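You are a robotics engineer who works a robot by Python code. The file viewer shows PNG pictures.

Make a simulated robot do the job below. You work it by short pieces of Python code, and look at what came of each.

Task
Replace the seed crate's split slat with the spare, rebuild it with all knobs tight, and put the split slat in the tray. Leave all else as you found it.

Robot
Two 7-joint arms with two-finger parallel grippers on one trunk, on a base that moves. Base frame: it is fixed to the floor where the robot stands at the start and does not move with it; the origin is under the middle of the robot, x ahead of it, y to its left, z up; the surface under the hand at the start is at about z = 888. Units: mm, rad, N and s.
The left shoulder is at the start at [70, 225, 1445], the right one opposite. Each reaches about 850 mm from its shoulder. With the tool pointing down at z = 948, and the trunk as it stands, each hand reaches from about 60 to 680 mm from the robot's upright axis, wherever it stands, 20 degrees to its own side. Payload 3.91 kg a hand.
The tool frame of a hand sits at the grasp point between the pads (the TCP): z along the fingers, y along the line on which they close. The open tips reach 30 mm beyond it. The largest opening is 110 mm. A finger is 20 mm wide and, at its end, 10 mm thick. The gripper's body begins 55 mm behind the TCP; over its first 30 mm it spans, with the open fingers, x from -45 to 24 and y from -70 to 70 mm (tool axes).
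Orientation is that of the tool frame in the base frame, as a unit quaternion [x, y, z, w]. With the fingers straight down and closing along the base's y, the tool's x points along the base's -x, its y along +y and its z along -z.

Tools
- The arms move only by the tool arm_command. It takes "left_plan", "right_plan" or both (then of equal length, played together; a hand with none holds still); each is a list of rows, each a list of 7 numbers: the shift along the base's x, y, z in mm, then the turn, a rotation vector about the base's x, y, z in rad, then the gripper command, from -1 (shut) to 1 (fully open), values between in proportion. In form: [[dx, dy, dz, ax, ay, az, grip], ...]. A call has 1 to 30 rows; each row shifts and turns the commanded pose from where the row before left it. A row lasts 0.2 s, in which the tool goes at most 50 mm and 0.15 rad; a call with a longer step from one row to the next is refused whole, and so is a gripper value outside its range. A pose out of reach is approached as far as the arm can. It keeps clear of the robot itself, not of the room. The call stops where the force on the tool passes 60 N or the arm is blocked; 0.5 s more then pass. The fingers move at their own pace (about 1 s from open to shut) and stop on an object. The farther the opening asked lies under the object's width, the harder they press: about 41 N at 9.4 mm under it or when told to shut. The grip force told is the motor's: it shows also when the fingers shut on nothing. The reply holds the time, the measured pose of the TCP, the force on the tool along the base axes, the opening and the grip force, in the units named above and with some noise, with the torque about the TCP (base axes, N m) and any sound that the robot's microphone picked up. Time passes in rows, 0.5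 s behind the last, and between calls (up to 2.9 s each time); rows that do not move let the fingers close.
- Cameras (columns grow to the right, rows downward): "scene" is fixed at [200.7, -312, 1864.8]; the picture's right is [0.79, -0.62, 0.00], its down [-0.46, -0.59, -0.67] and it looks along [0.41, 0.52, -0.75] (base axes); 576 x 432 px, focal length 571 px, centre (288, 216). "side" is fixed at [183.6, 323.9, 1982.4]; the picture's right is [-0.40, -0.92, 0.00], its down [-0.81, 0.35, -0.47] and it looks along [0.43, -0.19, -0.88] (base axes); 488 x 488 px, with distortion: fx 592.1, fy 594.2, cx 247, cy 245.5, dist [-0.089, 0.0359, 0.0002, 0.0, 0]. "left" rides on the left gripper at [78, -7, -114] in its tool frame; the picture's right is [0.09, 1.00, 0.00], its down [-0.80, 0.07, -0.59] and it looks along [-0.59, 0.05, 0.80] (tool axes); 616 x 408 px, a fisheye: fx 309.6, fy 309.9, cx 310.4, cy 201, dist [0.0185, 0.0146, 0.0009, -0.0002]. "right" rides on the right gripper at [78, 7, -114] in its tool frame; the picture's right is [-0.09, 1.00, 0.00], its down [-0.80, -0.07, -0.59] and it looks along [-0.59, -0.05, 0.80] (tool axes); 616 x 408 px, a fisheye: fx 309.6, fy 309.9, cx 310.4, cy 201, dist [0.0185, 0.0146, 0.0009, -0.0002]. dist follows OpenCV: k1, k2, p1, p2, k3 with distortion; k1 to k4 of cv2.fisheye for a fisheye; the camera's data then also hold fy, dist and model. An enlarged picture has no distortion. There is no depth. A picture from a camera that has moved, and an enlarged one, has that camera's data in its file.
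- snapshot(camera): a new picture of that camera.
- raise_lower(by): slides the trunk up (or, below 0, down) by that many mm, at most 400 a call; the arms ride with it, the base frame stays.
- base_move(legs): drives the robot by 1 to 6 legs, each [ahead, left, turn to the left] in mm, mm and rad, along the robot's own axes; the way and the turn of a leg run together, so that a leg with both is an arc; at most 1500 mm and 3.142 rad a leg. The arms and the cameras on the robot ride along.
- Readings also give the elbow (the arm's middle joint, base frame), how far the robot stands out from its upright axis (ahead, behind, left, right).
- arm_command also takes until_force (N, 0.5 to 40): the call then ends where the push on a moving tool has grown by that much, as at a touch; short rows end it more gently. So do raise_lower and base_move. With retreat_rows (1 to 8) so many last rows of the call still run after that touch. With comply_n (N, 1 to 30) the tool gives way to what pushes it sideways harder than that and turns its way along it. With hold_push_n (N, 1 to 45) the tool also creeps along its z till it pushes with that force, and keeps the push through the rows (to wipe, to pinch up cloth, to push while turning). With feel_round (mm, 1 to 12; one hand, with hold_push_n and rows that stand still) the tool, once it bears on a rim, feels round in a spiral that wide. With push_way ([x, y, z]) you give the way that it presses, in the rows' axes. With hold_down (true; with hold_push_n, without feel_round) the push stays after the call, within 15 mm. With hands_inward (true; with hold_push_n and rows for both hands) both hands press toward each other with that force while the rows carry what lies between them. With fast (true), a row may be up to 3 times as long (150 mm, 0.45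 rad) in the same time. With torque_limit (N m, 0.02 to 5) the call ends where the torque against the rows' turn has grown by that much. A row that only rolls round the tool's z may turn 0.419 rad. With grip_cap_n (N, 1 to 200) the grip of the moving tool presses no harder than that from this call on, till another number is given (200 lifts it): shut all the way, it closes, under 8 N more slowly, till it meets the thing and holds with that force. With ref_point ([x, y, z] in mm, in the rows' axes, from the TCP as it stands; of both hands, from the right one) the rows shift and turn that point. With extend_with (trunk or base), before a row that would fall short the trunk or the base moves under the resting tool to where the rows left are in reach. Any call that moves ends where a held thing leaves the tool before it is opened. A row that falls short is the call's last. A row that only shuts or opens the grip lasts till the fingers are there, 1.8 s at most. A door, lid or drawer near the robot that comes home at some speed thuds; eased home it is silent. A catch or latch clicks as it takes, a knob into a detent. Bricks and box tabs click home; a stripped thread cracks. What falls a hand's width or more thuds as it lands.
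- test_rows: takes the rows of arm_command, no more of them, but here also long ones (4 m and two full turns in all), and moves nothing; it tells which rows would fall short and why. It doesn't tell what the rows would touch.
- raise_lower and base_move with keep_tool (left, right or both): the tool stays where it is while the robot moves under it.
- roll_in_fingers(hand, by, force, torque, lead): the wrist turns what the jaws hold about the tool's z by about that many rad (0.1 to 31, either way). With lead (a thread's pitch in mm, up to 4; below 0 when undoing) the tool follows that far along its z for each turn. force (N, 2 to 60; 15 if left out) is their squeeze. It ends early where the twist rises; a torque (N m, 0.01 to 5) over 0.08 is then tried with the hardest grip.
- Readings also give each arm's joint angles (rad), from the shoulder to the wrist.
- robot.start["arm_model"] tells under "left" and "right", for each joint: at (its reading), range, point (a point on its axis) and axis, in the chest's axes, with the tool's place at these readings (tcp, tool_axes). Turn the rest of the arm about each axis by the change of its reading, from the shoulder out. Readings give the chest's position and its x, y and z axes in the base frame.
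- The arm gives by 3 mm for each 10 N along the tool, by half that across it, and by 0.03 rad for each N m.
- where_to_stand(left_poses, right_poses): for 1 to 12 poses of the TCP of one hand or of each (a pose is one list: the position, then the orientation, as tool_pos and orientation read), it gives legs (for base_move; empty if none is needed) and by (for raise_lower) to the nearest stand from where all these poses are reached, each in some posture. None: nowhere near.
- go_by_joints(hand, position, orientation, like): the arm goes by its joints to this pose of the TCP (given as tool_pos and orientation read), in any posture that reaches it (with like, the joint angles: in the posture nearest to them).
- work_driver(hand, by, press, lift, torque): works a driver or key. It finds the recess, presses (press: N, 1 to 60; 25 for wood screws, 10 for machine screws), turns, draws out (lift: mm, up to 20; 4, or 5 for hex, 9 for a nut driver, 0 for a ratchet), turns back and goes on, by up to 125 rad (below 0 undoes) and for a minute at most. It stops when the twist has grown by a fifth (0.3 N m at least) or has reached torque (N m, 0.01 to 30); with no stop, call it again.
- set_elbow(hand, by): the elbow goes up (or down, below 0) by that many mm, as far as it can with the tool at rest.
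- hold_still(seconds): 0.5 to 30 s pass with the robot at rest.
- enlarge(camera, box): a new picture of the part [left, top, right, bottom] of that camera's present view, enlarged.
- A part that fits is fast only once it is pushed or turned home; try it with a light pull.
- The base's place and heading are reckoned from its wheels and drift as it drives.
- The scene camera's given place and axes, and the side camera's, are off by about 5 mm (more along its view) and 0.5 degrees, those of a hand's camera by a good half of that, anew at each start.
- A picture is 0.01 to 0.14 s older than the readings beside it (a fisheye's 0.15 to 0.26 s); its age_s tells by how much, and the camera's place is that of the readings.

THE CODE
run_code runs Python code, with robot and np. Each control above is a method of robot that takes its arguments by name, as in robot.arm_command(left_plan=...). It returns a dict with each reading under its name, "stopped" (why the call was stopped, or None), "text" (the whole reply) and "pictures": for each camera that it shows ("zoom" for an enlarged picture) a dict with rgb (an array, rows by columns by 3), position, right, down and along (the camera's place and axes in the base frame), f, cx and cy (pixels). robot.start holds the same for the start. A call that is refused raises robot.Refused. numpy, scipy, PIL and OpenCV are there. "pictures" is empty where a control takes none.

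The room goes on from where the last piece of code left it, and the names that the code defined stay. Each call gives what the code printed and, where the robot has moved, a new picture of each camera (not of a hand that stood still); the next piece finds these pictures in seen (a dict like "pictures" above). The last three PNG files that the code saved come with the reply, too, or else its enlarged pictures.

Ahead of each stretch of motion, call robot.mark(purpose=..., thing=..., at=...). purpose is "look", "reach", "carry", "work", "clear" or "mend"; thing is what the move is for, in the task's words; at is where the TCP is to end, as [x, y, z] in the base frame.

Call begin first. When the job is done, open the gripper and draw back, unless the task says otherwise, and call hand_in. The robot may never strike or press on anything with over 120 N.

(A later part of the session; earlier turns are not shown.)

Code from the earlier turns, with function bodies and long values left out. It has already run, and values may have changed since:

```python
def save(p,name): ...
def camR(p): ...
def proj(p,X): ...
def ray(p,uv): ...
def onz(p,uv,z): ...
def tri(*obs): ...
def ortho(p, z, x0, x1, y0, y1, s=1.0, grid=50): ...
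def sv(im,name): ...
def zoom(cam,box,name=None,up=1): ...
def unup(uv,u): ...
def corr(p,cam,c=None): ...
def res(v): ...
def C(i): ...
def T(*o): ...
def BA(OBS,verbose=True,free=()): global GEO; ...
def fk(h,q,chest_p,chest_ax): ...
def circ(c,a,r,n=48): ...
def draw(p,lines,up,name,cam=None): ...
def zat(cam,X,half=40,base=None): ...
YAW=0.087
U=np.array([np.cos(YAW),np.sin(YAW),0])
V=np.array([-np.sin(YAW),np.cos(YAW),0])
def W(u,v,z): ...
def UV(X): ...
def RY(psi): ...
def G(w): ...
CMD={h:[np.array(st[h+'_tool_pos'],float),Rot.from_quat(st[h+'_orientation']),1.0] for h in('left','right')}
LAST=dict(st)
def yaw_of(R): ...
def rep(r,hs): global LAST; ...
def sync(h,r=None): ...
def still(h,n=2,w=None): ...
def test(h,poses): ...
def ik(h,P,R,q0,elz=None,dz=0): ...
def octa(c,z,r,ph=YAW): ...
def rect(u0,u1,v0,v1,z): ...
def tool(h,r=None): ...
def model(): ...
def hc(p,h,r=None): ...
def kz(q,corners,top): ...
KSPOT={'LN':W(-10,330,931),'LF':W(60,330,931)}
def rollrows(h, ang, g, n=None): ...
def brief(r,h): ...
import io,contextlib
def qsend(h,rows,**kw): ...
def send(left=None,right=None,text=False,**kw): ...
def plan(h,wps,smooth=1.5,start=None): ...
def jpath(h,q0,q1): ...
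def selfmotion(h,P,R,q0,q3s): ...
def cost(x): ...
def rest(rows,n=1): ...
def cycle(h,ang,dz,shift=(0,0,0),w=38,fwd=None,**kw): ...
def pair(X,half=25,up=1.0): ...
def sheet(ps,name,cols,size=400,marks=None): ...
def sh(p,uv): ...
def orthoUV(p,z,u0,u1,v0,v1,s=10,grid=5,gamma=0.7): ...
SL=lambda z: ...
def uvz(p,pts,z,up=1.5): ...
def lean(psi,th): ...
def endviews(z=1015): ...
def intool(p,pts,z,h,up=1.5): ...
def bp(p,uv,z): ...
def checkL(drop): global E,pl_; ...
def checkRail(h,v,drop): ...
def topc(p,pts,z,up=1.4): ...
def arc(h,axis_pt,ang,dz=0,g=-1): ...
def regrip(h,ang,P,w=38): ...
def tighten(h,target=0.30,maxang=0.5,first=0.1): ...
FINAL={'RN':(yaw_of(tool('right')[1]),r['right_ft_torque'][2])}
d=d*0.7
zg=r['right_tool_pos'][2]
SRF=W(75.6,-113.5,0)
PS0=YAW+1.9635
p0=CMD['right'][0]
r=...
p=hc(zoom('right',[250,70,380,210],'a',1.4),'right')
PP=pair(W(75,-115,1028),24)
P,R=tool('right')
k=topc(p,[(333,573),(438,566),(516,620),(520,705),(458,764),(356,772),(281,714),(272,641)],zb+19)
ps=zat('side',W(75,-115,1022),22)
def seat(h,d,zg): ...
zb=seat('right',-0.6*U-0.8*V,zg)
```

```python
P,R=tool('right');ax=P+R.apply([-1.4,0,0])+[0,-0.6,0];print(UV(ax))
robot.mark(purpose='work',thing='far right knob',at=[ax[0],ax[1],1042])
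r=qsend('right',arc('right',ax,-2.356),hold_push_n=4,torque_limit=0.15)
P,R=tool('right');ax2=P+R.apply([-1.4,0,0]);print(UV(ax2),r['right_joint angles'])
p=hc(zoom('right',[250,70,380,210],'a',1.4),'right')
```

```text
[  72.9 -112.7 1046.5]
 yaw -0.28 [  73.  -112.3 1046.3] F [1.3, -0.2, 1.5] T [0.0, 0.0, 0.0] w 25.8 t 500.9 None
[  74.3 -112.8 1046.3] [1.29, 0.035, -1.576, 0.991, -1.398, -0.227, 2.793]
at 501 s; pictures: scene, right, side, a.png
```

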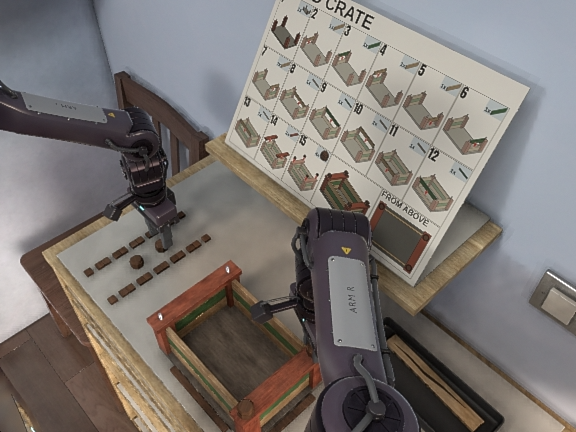

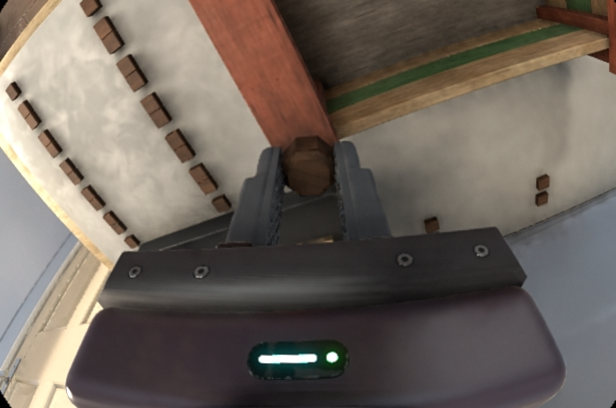

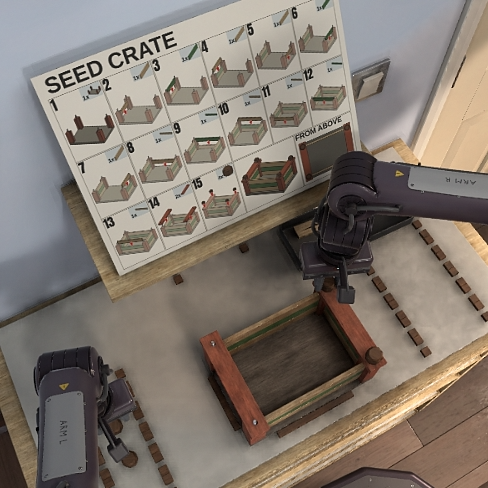

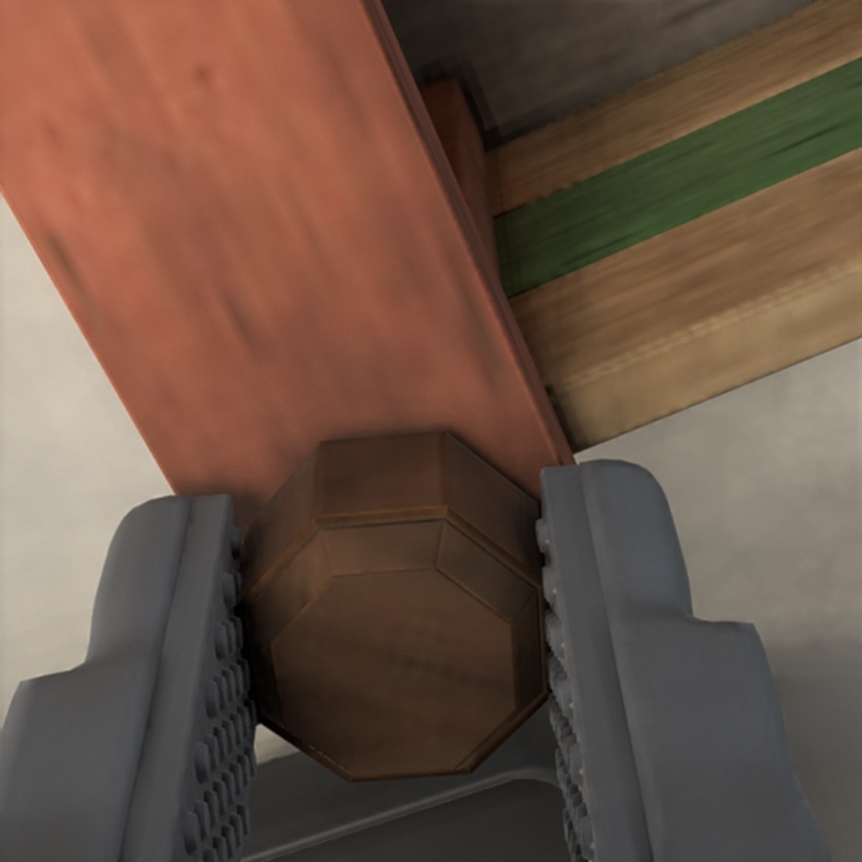

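```python
def screw(h,AX,z,stroke,tot,slow_from=15.5,maxn=10):
    for i in range(maxn):
        r=regrip(h,stroke,AX+[0,0,z])
        if r['stopped']: return tot,z,r
        y0=yaw_of(tool(h)[1]);slow=tot+stroke>slow_from+1.5
        n=int(np.ceil(stroke/(0.2 if slow else 0.4)))+1
        kw=dict(hold_push_n=3) if tot<3.2 else {}
        r=qsend(h,rollrows(h,-stroke,-1,n=n),torque_limit=0.12,**kw);z-=0.2*stroke
        if r['stopped']:
            tot+=(y0-yaw_of(tool(h)[1]))%(2*np.pi);break
        tot+=stroke
        if np.linalg.norm(r[h+'_contact_force'])>15 or r[h+'_ft_torque'][2]>0.12: break
    print('total',tot);return tot,z,r
AX=W(73.8,-112.8,0)
tot,z,r=screw('right',AX,1045.5,2.356,2.356,maxn=7)
p=hc(zoom('right',[250,70,380,210],'a',1.4),'right')
```

```text
yaw -0.29 [  75.3 -113.2 1044. ] F [3.4, -1.6, 1.3] T [0.12, 0.02, 0.05] w 25.8 t 506.7 None
 yaw -0.28 [  75.8 -114.6 1044.7] F [6.2, -2.3, 0.5] T [-0.08, -0.08, -0.01] w 25.8 t 512.0 None
 yaw -0.29 [  74.7 -114.6 1044. ] F [5.3, -1.2, 1.8] T [-0.18, -0.23, 0.0] w 25.8 t 518.1 None
 yaw -0.28 [  75.  -113.7 1044.1] F [7.6, -3.2, 0.7] T [-0.08, -0.1, 0.01] w 25.8 t 524.8 None
 yaw -0.29 [  76.5 -114.3 1044.1] F [8.5, -4.9, 1.5] T [-0.06, -0.14, 0.02] w 25.8 t 530.7 None
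 yaw -0.28 [  75.7 -115.2 1044.4] F [8.9, -4.1, 1.8] T [-0.07, -0.03, 0.01] w 25.8 t 536.6 None
 yaw -0.28 [  75.5 -115.1 1042.9] F [6.4, -4.3, 1.9] T [-0.15, -0.04, 0.1] w 25.8 t 544.7 None
total 18.848
at 545 s; pictures: scene, right, left, side, a.png
```

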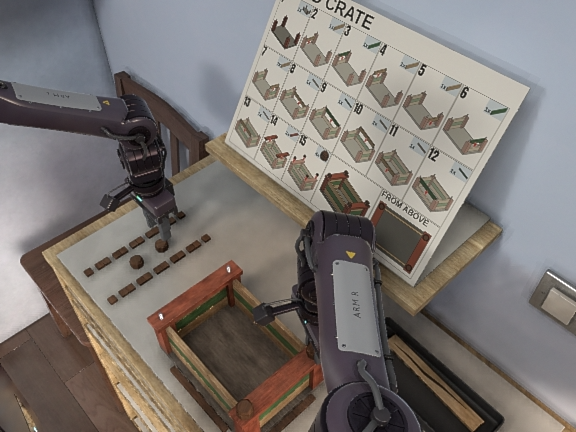

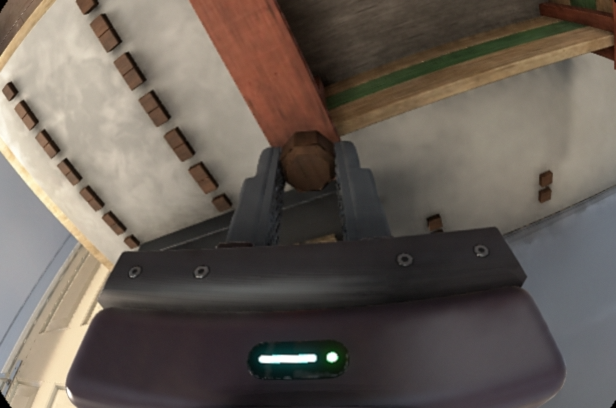

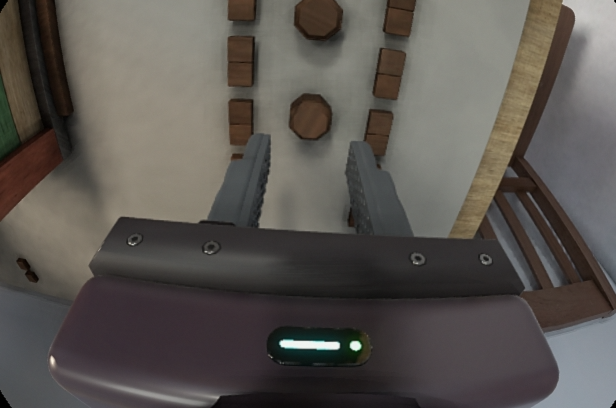

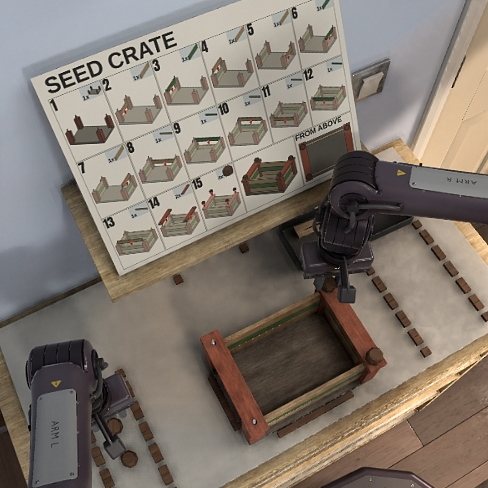

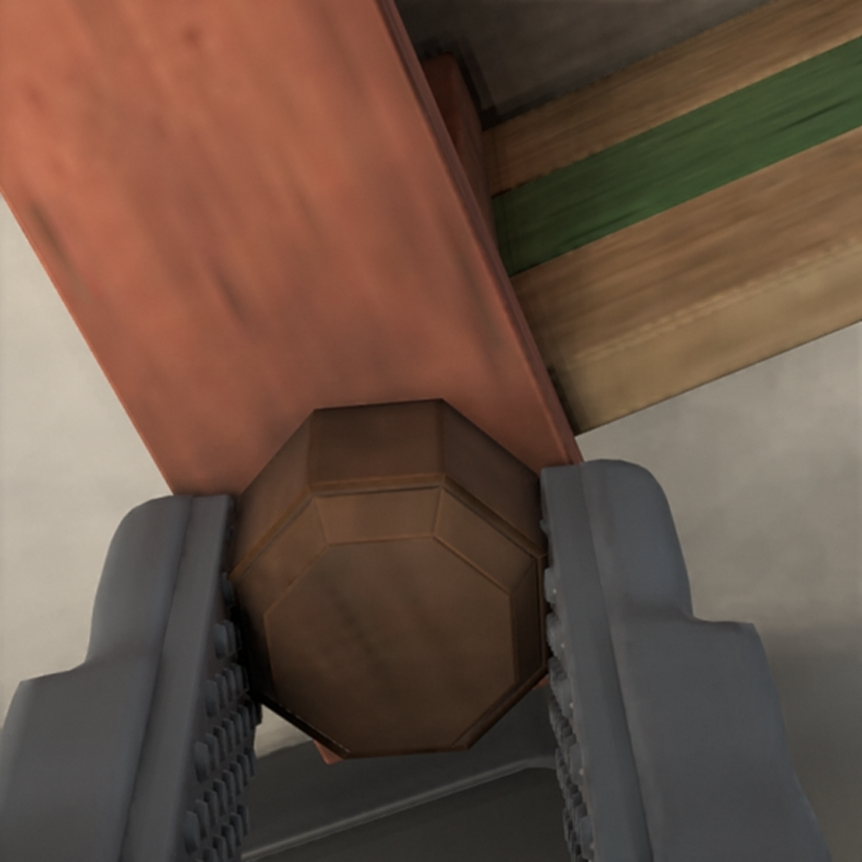

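```python
print(LAST['left_tool_pos'],LAST['trunk travel left (down, up)'],LAST['chest position'])
AX=W(74.3,-114.2,0)
r=regrip('right',np.pi/4,AX+[0,0,1041.5]);brief(r,'right')
r=tighten('right',0.38,0.5,first=0.18)
FINAL['RF']=(yaw_of(tool('right')[1]),r['right_ft_torque'][2])
```

```text
[468.5, 457.3, 982.9] [-942.0, -2.0] [8.0, 1.1, 1447.1]
 yaw 0.50 [  73.1 -113.8 1041.3] F [0.0, -2.1, 3.3] T [-0.05, -0.04, -0.02] w 25.8 t 548.1 None
 yaw 0.33 [  73.1 -113.8 1041.3] F [1.0, -2.9, 1.9] T [-0.14, 0.04, 0.24] w 25.8 t 548.9 None
 yaw 0.19 [  72.9 -113.7 1041.3] F [2.6, -1.1, 3.4] T [-0.15, 0.1, 0.39] w 25.8 t 549.7 None
turned 0.32999999999999996
at 550 s; pictures: scene, right, left, side
```

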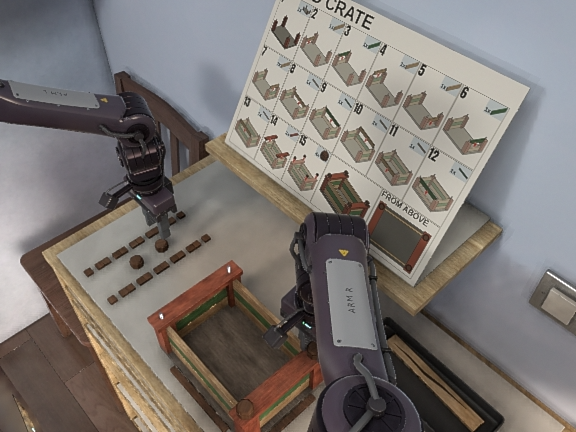

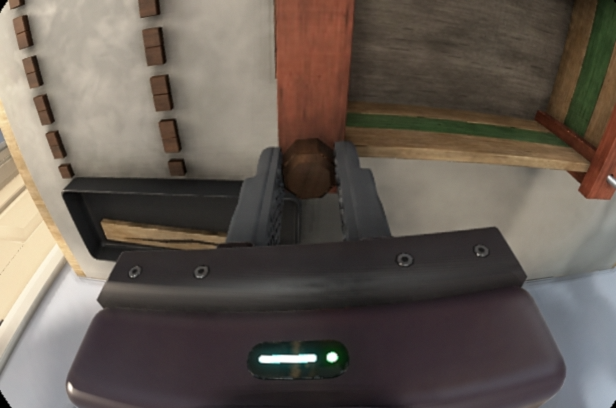

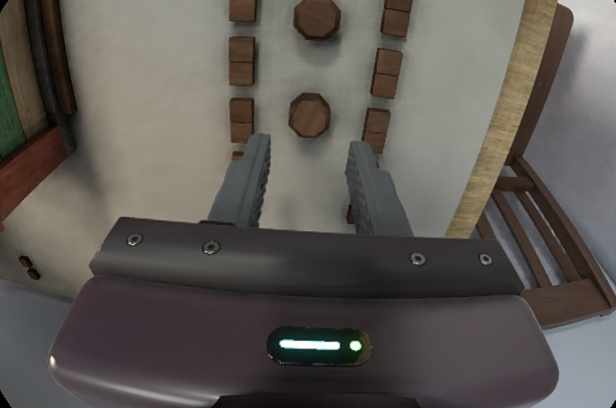

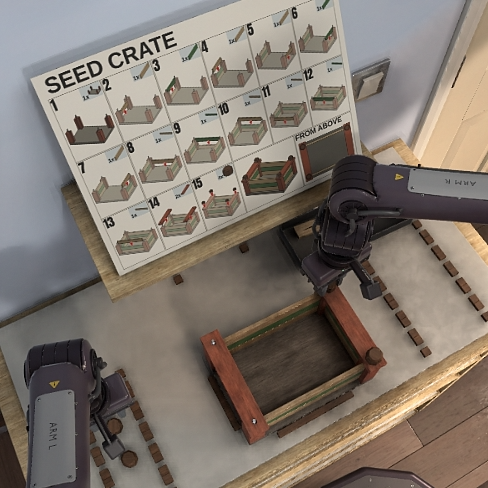

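```python
PARKR=W(-40,-290,1085)
robot.mark(purpose='clear',thing='far right knob',at=PARKR.tolist())
r=qsend('right',still('right',1,40))
p0=CMD['right'][0]
r=send(right=plan('right',[(p0+[0,0,26],None,40,20),(W(30,-190,1078),None,60,40),(PARKR,None,60,40)]))
pts=[W(-75,115,1019),W(75,115,1019),W(-75,-115,1026),W(75,-115,1026)]
PP=[pair(X,20) for X in pts]
sheet([p[0] for p in PP]+[p[1] for p in PP],'a.png',4,300,[[X] for X in pts]*2)
pk=hc(zoom('left',[250,50,370,170],'b',1.4),'left');print(LAST['left_tool_pos'])
```

```text
yaw 0.18 [  73.  -113.8 1044.6] F [0.0, 0.5, -0.2] T [0.03, 0.02, 0.0] w 39.7 t 551.7 None
right pos [ 425.  -166.7 1084.8] uv [ -41.3 -287.7 1084.8] err [-1.4  2.2 -0.2] yaw 0.174 rerr [-0.002  0.002  0.006] F [0.8, -0.3, -0.1] T [0.03, -0.02, 0.0] w 59.8 0.1 q [1.557, 0.74, -1.885, 1.895, -1.267, -0.113, 2.534] elb [303.3, -411.1, 1437.9]
clock 554.7 stopped None
[469.2, 458.2, 991.8]
at 555 s; pictures: scene, right, left, side, a.png, b.png
```

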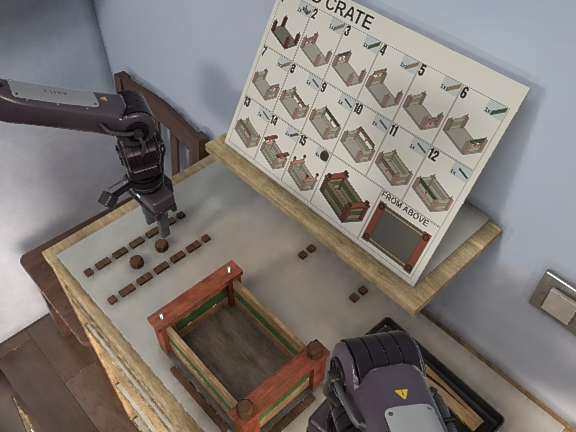

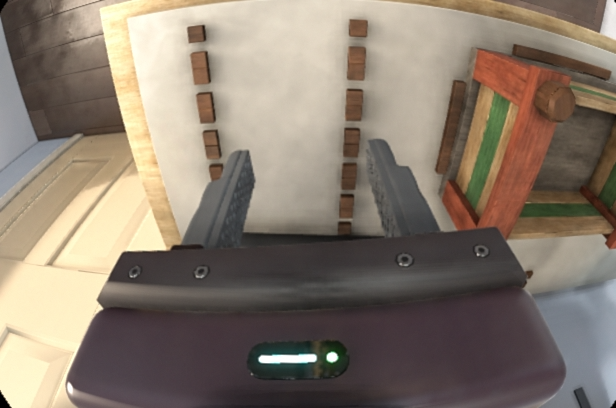

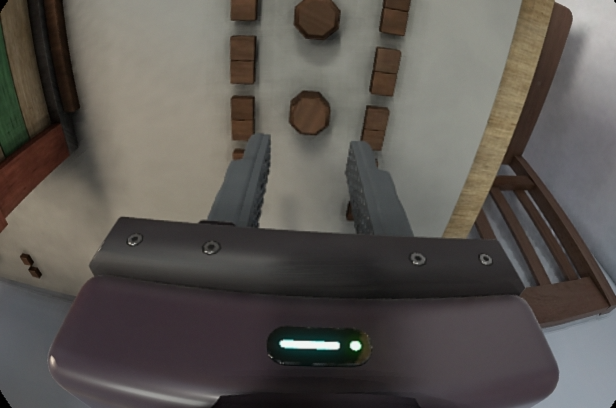

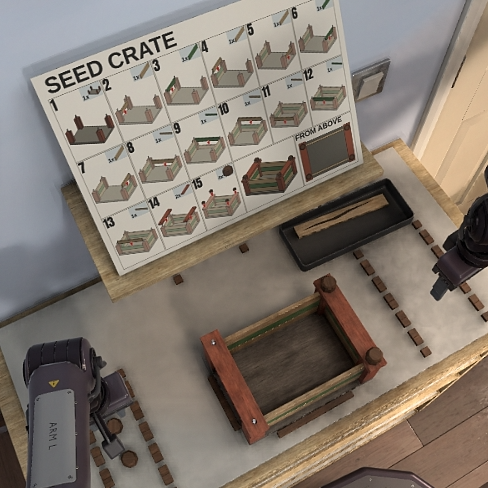

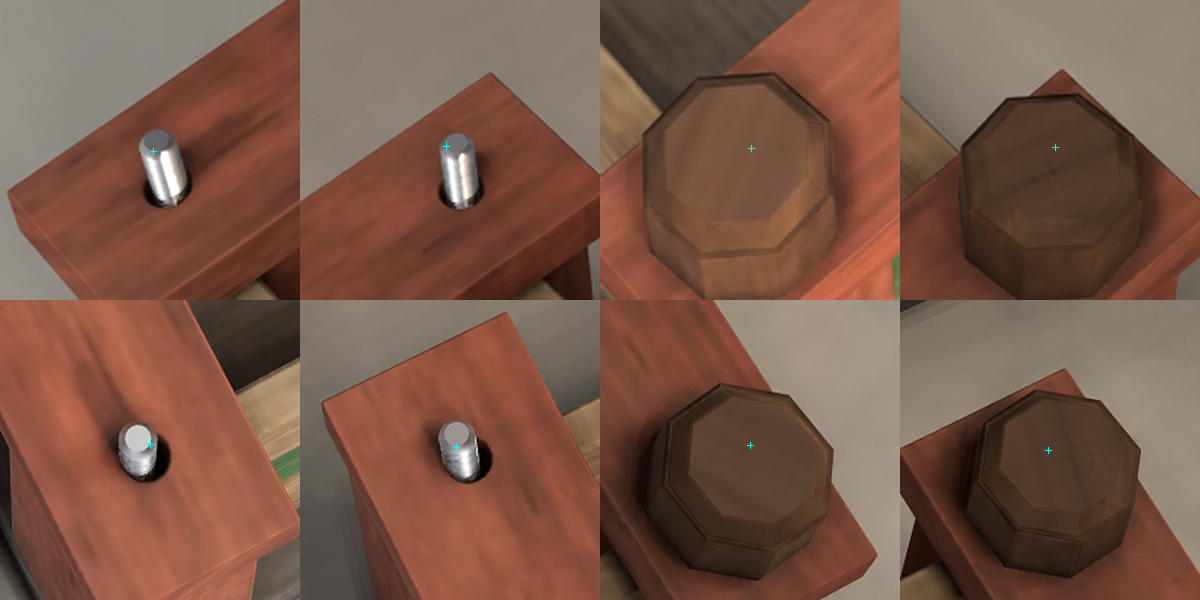

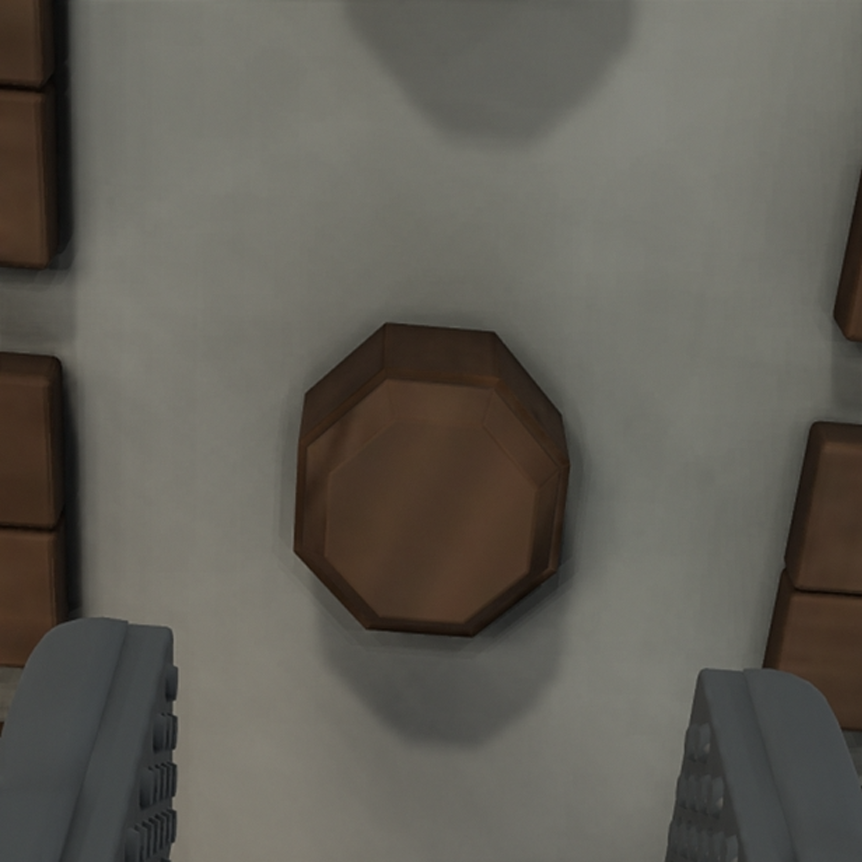

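```python
SLN=tri(sh(PP[0][0],(156,141)),sh(PP[0][1],(138,438)));SLF=tri(sh(PP[1][0],(456,144)),sh(PP[1][1],(457,435)));print(UV(SLN[0]),SLN[1],UV(SLF[0]),SLF[1])
print('RN top',UV(tri(sh(PP[2][0],(737,152)),sh(PP[2][1],(752,462)))[0]),'RF top',UV(tri(sh(PP[3][0],(1049,160)),sh(PP[3][1],(1059,456)))[0]))
k=topc(pk,[(395,421),(485,427),(536,488),(530,566),(463,622),(382,617),(323,548),(329,471)],916);print(UV(k),UV(KSPOT['LF']))
sync('left');KG=W(55,331,932)
robot.mark(purpose='reach',thing='far left knob',at=KG.tolist())
r=send(left=rest(plan('left',[(KG+[0,0,8],YAW,40,20)]),1))
p=hc(zoom('left',[250,90,370,210],'a',1.4),'left')
```

```text
[ -73.5  116.2 1019. ] [0.1, 0.1] [  76.5  114.  1019.3] [0.0, 0.0]
RN top [ -77.  -113.9 1025.3] RF top [  73.  -115.9 1026. ]
[ 55.2 331.3 916. ] [ 54.7 331.  934. ]
left pos [467.3 457.2 930.6] uv [ 55.1 330.2 930.6] err [ 0.2 -0.8 -9.4] yaw 0.088 rerr [ 0.    -0.002  0.001] F [-5.8, 2.9, 52.7] T [-0.07, 0.5, -0.22] w 39.5 0.1 q [1.161, 0.951, -1.869, 1.056, -0.901, 0.087, 1.831] elb [240.9, 461.1, 1369.6]
clock 556.2 stopped None
at 556 s; pictures: scene, right, left, side, a.png
```

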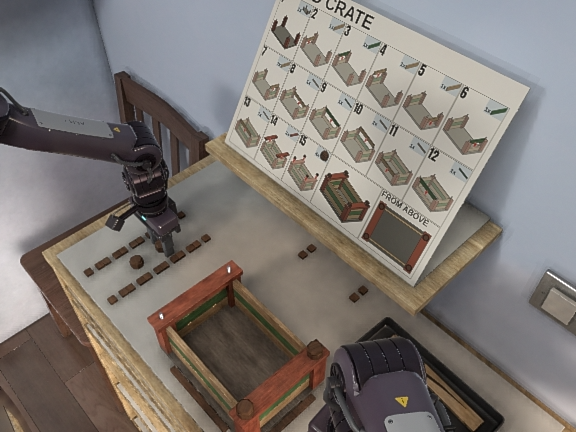

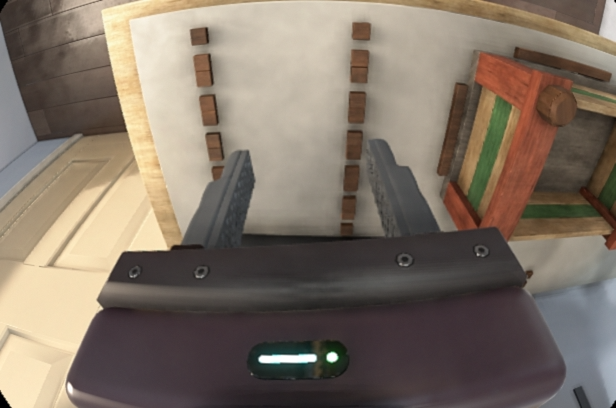

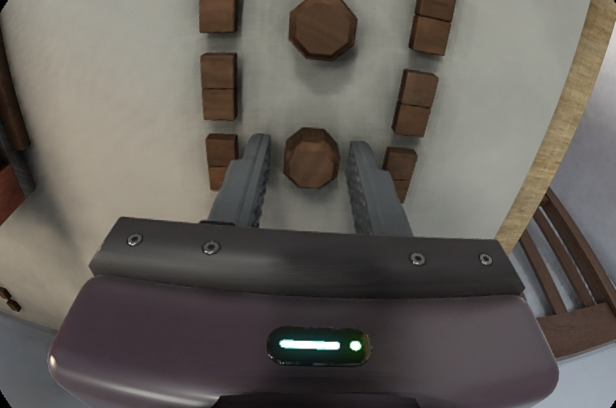

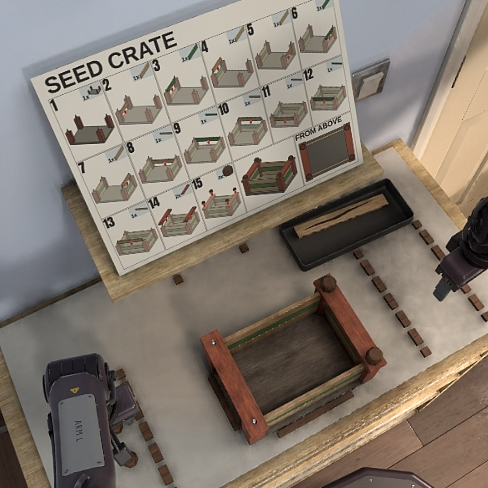

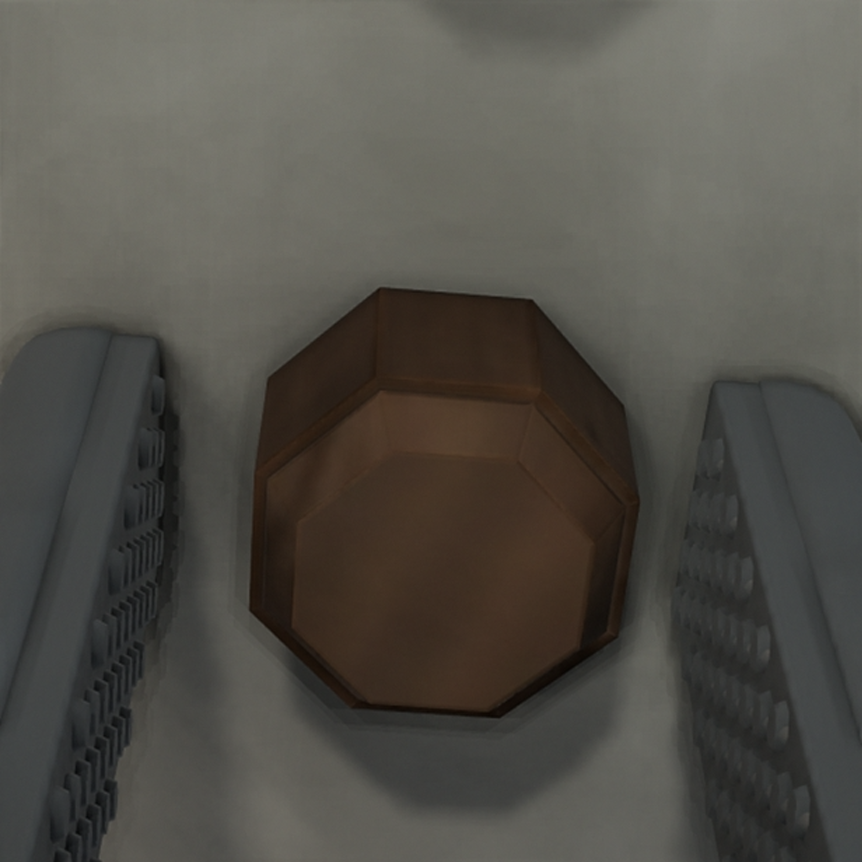

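```python
robot.mark(purpose='mend',thing='far left knob',at=(KG+[0,0,4]).tolist())
r=send(left=[[0,0,12,0,0,0,G(40)],[0,0,10,0,0,0,G(40)],[0,0,0,0,0,0,G(40)],[0,0,0,0,0,0,G(40)]],text=True)
```

```text
left pos [465.7 458.3 929.6] uv [ 53.6 331.4 929.6] err [ -1.4   0.3 -32.4] yaw 0.088 rerr [ 0.    -0.002  0.001] F [0.5, -0.1, 4.1] T [0.01, 0.03, 0.01] w 39.5 0.8 q [1.164, 0.988, -1.857, 1.117, -0.904, 0.056, 1.843] elb [234.0, 466.5, 1369.2]
clock 558.0 stopped None
clock: 558.0
left_tool_pos: [465.7, 458.3, 929.6]
left_orientation: [-0.044, 0.999, 0.0, 0.001]
left_contact_force: [0.5, -0.1, 4.1]
left_mean force: [-0.22, -0.27, 1.14]
left_ft_torque: [0.01, 0.03, 0.01]
left_grip_width: 39.5
left_gripper_force: 0.8
left_joint angles: [1.164, 0.988, -1.857, 1.117, -0.904, 0.056, 1.843]
left_elbow: [234.0, 466.5, 1369.2]
right_tool_pos: [424.0, -167.7, 1085.1]
right_orientation: [-0.087, 0.996, -0.001, 0.0]
right_contact_force: [-1.2, -0.1, 0.7]
right_mean force: [0.09, -0.14, 0.01]
right_ft_torque: [-0.01, -0.01, 0.01]
right_grip_width: 59.8
right_gripper_force: 0.0
right_joint angles: [1.557, 0.74, -1.885, 1.894, -1.265, -0.113, 2.534]
right_elbow: [307.8, -413.9, 1435.6]
left joints allow a turn about the tool's z of: [5.061, -1.396]
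trunk travel left (down, up): [-942.0, -2.0]
robot x, y, heading: [2.1, 0.7, -0.003]
stands out: [512.0, 265.0, 534.0, 485.0]
chest position: [5.4, -1.0, 1447.6]
chest axes: [[1.0, 0.0, -0.0036], [0.0, 1.0, -0.0002], [0.0036, 0.0002, 1.0]]
at 558 s; pictures: scene, right, side
```

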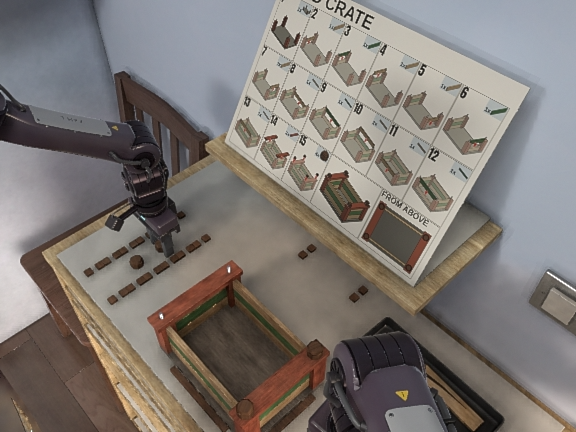

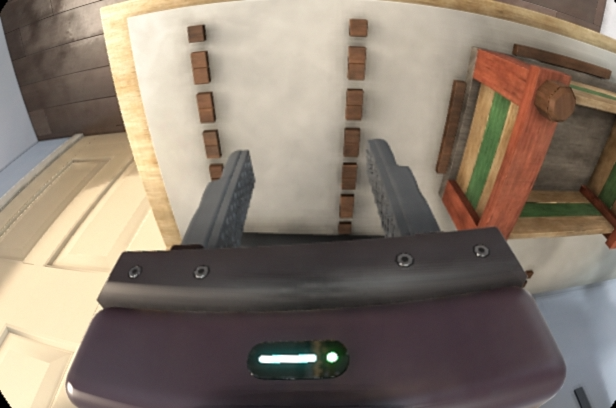

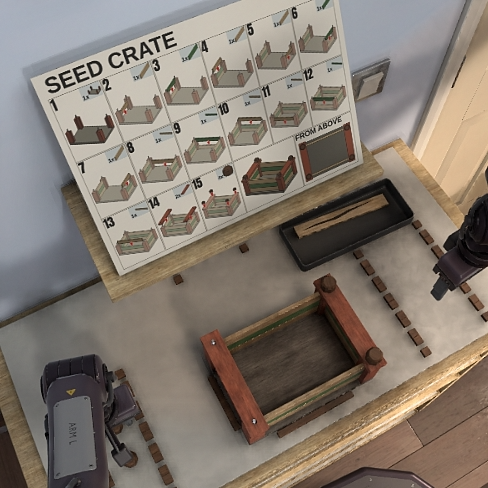

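```python
CMD['left'][0]=np.array([464.7,457.8,928.2])
robot.mark(purpose='reach',thing='far left knob',at=W(55.2,331.3,933.5).tolist())
d=W(55.2,331.3,0)-CMD['left'][0]
r=send(left=[[d[0]*0.8,d[1]*0.8,5.3,0,0,0,G(40)],[0,0,0,0,0,0,G(40)],[0,0,0,0,0,0,-1],[0,0,0,0,0,0,-1]])
zg=r['left_tool_pos'][2]
p=hc(zoom('left',[250,90,370,210],'a',1.4),'left')
```

```text
left pos [467.8 457.7 933.2] uv [ 55.6 330.6 933.2] err [ 1.  -0.5 -0.3] yaw 0.088 rerr [-0.002 -0.     0.001] F [0.9, -0.1, -0.8] T [0.0, -0.02, 0.01] w 25.8 40.9 q [1.173, 0.993, -1.854, 1.124, -0.916, 0.054, 1.841] elb [234.7, 464.0, 1373.5]
clock 559.5 stopped None
at 560 s; pictures: scene, left, side, a.png
```

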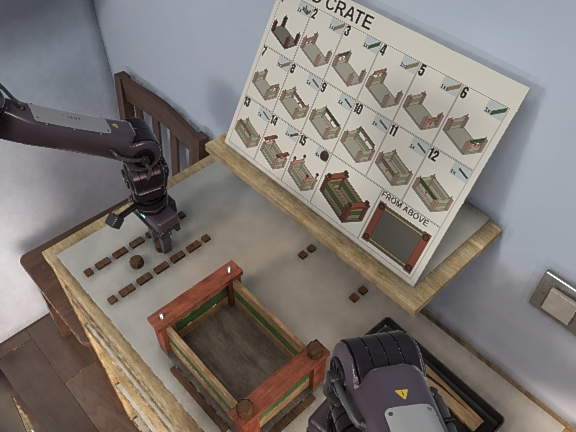

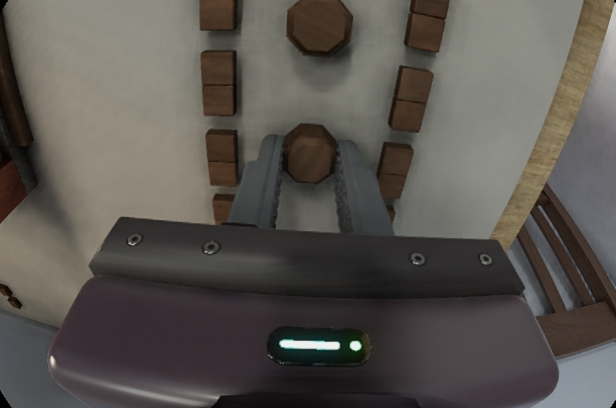

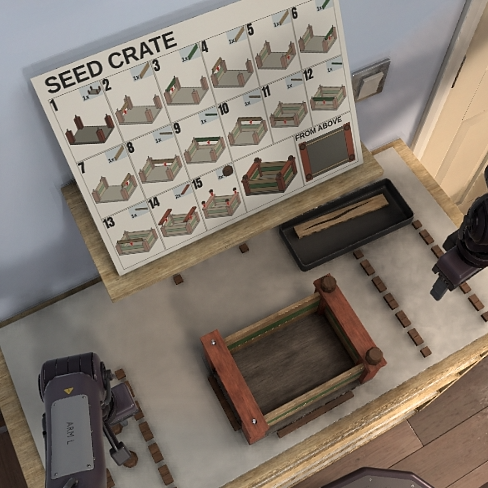

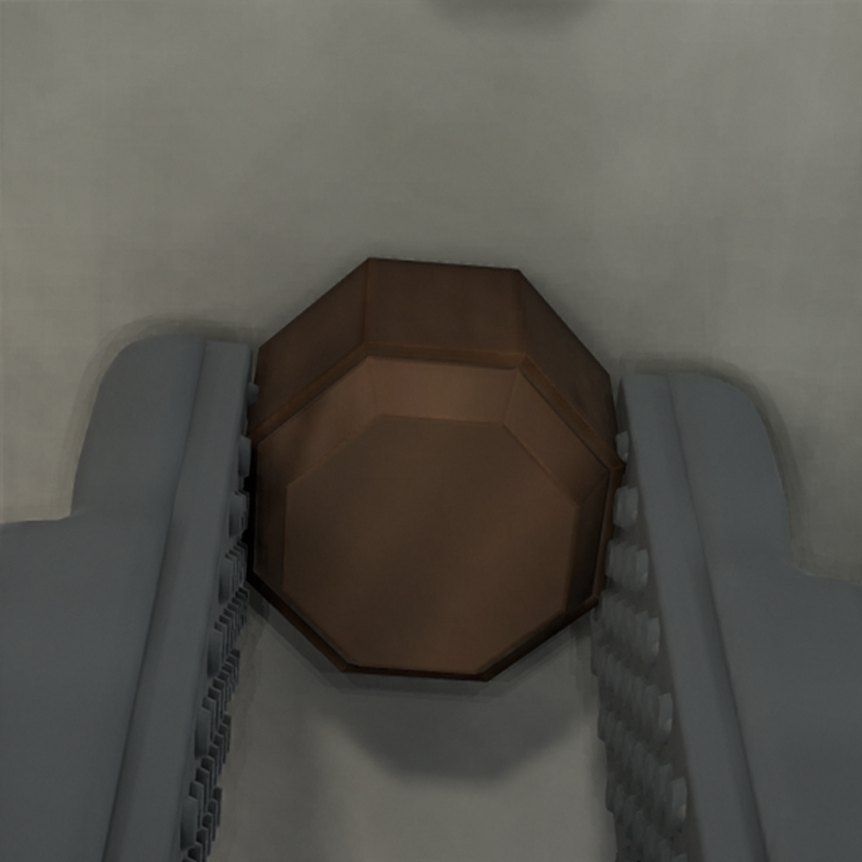

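```python
P,R=tool('left')
kin=R.inv().apply(topc(p,[(378,414),(503,423),(579,503),(567,607),(476,673),(356,666),(283,580),(288,483)],916)-P);print(kin)
PS0=YAW+0.393;off=RY(PS0).apply([kin[0],kin[1],0])
SL_=W(77,115.2,0)-off
robot.mark(purpose='carry',thing='far left knob',at=(SL_+[0,0,1047]).tolist())
p0=CMD['left'][0]
r=send(left=rest(plan('left',[(p0+[0,0,40],None,0,28),(W(62,200,1067),0.35,0,42),(SL_+[0,0,1068],PS0,0,30),(SL_+[0,0,zg+125],PS0,0,7)]),2))
p=hc(zoom('left',[250,70,380,210],'a',1.4),'left')
P,R=tool('left');zb=P[2]-(zg-897)
ps=zat('scene',W(75,115,1022),20)
draw(ps,[octa(SLF[0],zb,14,yaw_of(R)+np.pi/8),octa(SLF[0],zb+14,14,yaw_of(R)+np.pi/8)],2,'b.png');print(zb)
```

```text
[ 1.50559359 -0.03479717 17.20023643]
left pos [ 508.9  244.6 1056.9] uv [  78.1  114.8 1056.9] err [-0.2 -1.1 -1.3] yaw 0.474 rerr [ 0.001 -0.004 -0.006] F [0.5, 0.3, 0.1] T [0.02, -0.01, 0.0] w 25.8 41.5 q [1.375, 0.778, -1.686, 1.492, -1.304, -0.122, 2.752] elb [293.4, 419.7, 1400.0]
clock 562.4 stopped None
1020.7
at 562 s; pictures: scene, left, side, a.png, b.png
```

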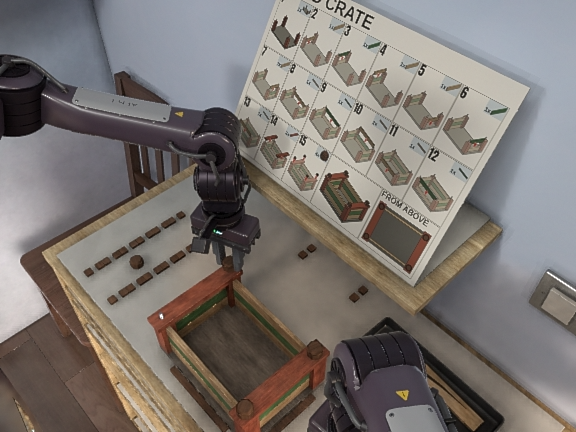

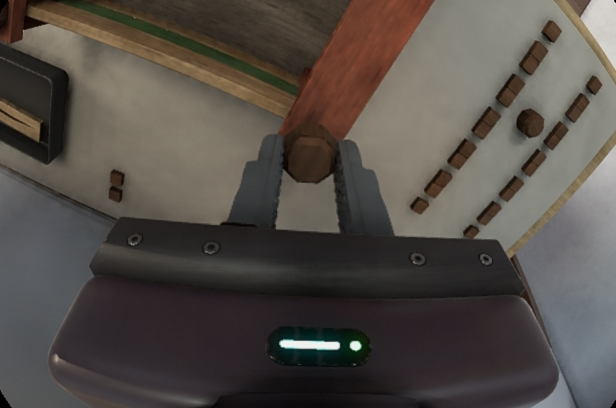

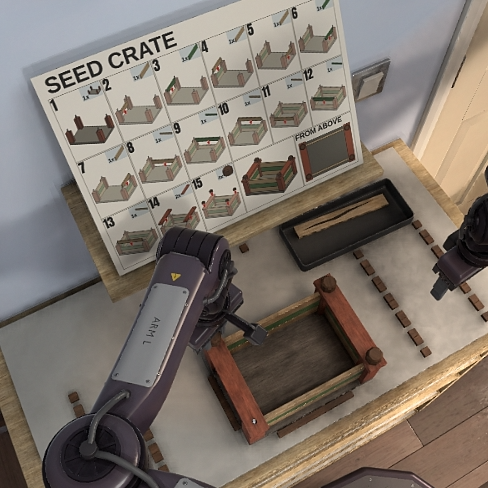

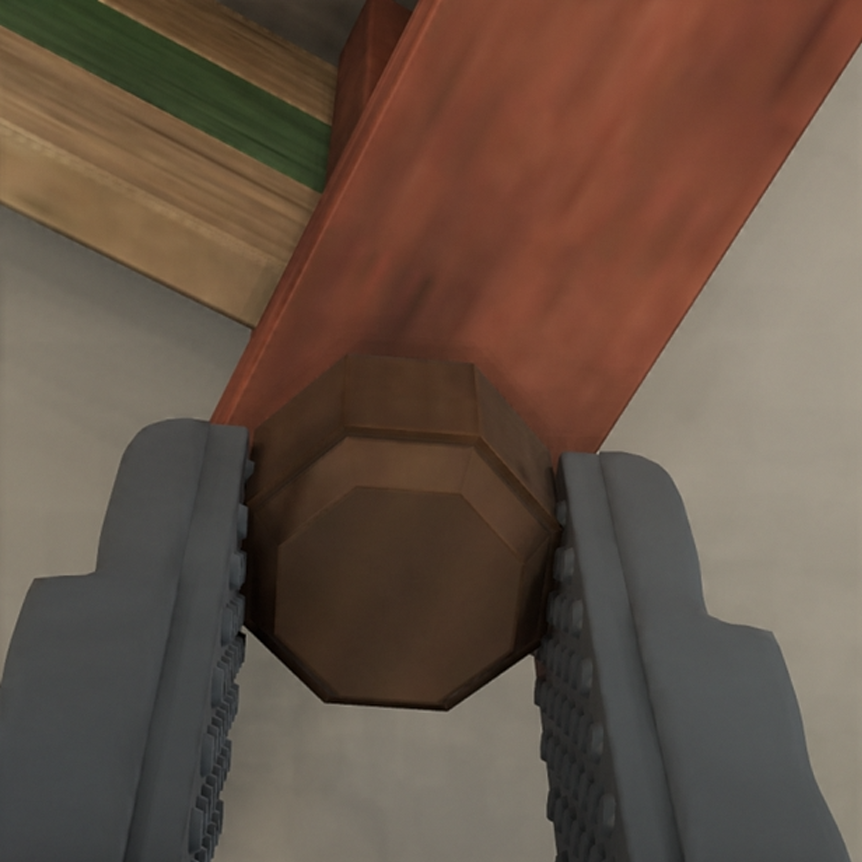

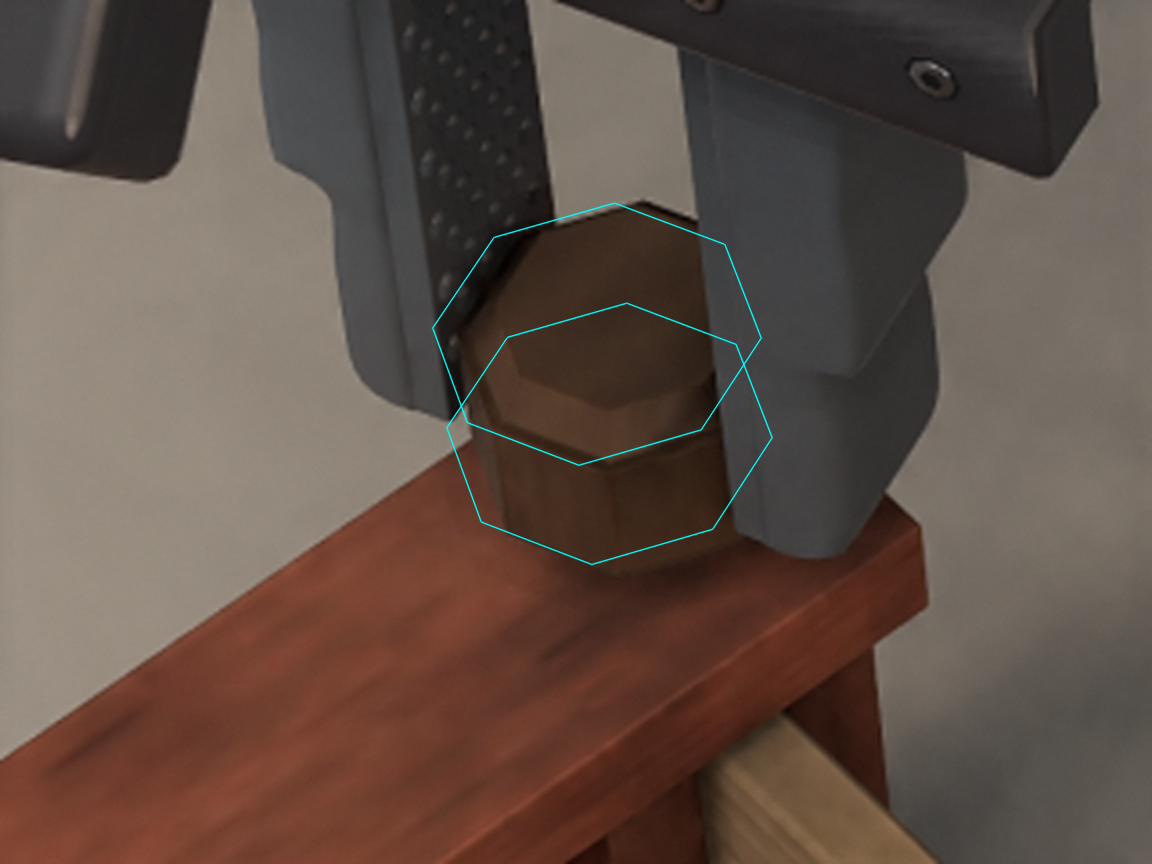

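```python
o=octa(SLF[0],zb,14,yaw_of(R)+np.pi/8);uvp=(proj(ps,o)+.5)*2-.5
for t in((619,571),(505,527)):
    i=np.argmin(np.linalg.norm(uvp-np.array(t)+[27,5],axis=1));d=onz(ps,unup(t,2),zb)-o[i];print('scene offset',(d@U).round(2),(d@V).round(2))
k=topc(p,[(356,487),(462,493),(525,557),(515,643),(439,703),(337,697),(275,625),(279,546)],zb+19);print('knob',UV(k))
print('rail edges',uvz(p,[(443,0),(232,415),(861,43),(600,448)],1007,1.4),'far slat outer edge',uvz(p,[(5,207),(250,327)],995,1.4))
```

```text
scene offset 1.26 -2.21
scene offset 1.15 -1.89
knob [  76.6  114.2 1039.7]
rail edges [[40.2, 99.6], [82.9, 99.0], [26.9, 133.1], [69.5, 132.7]] far slat outer edge [[78.5, 72.0], [78.7, 98.1]]
at 562 s; pictures: none, as the robot has not moved
```

```python
d=-1.3*U+2.2*V
r=send(left=[[d[0],d[1],0,0,0,0,-1]]+[[0,0,-1.5,0,0,0,-1]]*11,until_force=4)
P,R=tool('left');zb=P[2]-(zg-897);print('knob bottom',zb)
ps=zat('scene',W(75,115,1022),20)
draw(ps,[octa(SLF[0],zb,14,yaw_of(R)+np.pi/8),octa(SLF[0],zb+14,14,yaw_of(R)+np.pi/8)],2,'b.png');
```

```text
left pos [ 508.9  247.  1047.1] uv [  78.3  117.1 1047.1] err [ 1.3 -0.8  0. ] yaw 0.474 rerr [ 0.002 -0.001 -0.006] F [-0.8, 0.5, -2.5] T [0.03, 0.05, -0.01] w 25.8 40.7 q [1.372, 0.775, -1.714, 1.48, -1.272, -0.12, 2.745] elb [293.1, 421.1, 1400.2]
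clock 565.0 stopped stopped in row 11 (left hand): the force on the tool changed by as much as was asked; the commanded pose now lies on the row's line, as far along as the tool got
knob bottom 1010.8999999999999
at 565 s; pictures: scene, left, side, b.png
```

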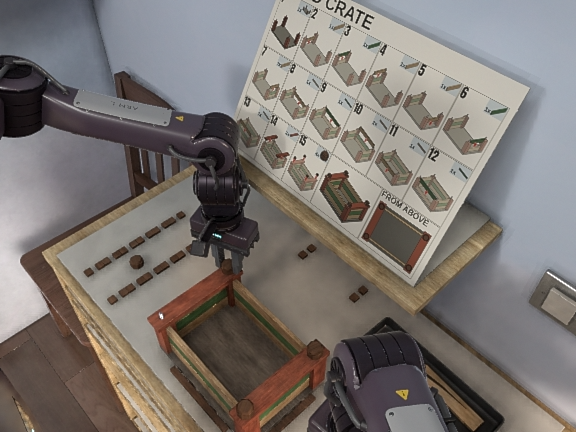

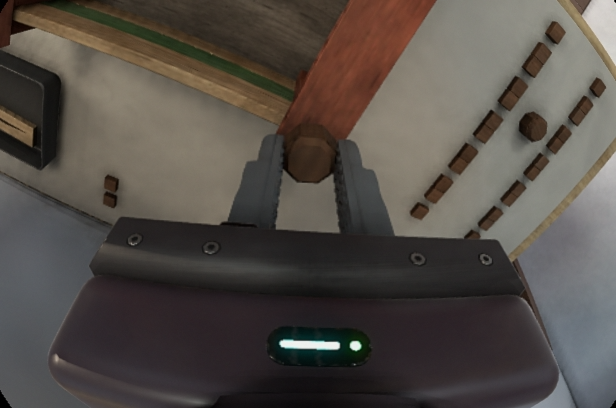

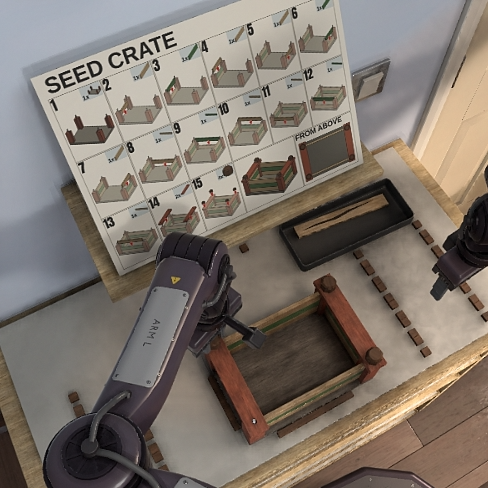

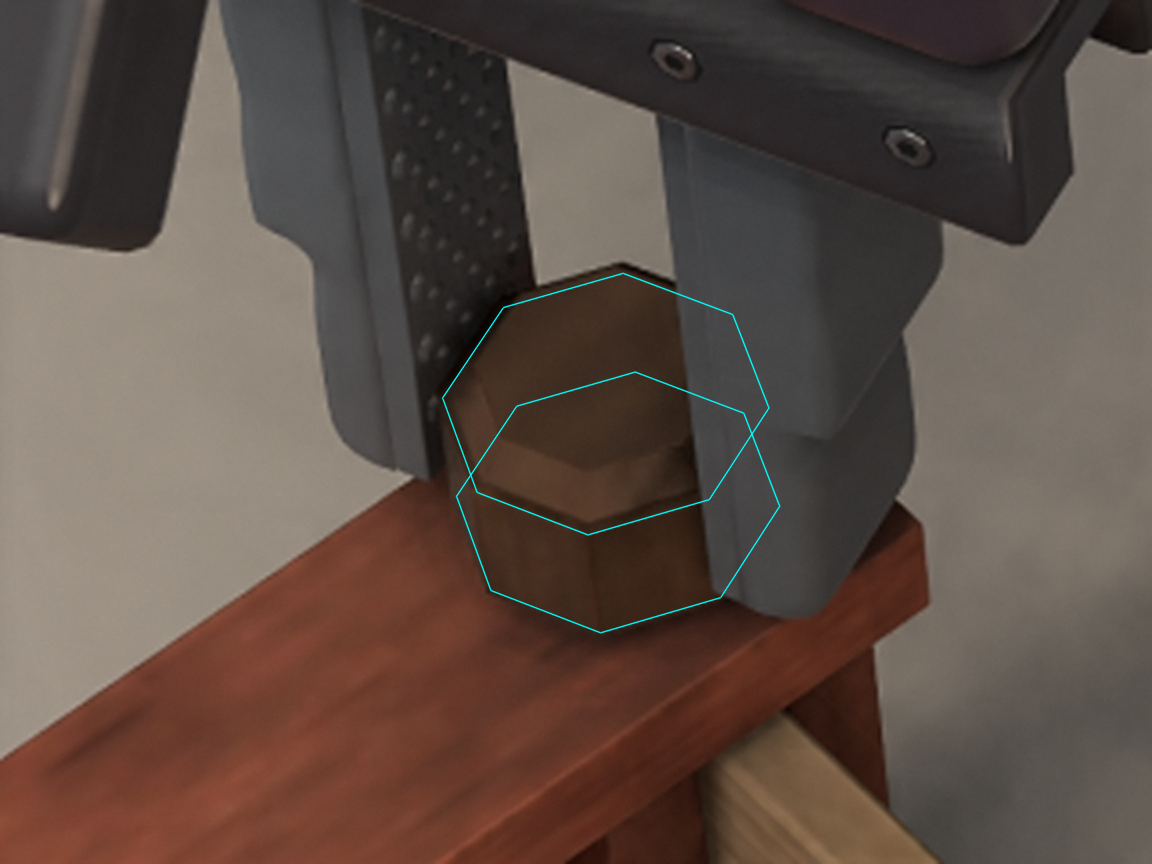

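```python
print(CMD['left'][0], yaw_of(CMD['left'][1]), CMD['left'][2])
print(tool('left'))
print(zg, kin if 'kin' in globals() else None)
print(KSPOT, SLN, SLF)
```

```text
[ 507.6321591   247.75969158 1047.1       ] 0.47999999999999987 -1
(array([ 508.9,  247. , 1047.1]), Rotation.from_matrix(array([[-0.88954921, -0.45683697,  0.00147398],
                            [-0.45683297,  0.88954921,  0.00241397],
                            [-0.00241397,  0.00147398, -0.999996  ]])))
933.2 [ 1.50559359 -0.03479717 17.20023643]
{'LN': array([402.4, 451.2, 933. ]), 'LF': array([466.8, 458. , 934. ]), 'RN': array([ 421.1, -162.7,  933.6]), 'RF': array([ 508.4, -154.2,  933.9])} (array([ 357.8,  232.9, 1019. ]), [0.1, 0.1]) (array([ 507.4,  243.7, 1019.3]), [0.0, 0.0])
at 565 s; pictures: none, as the robot has not moved
```

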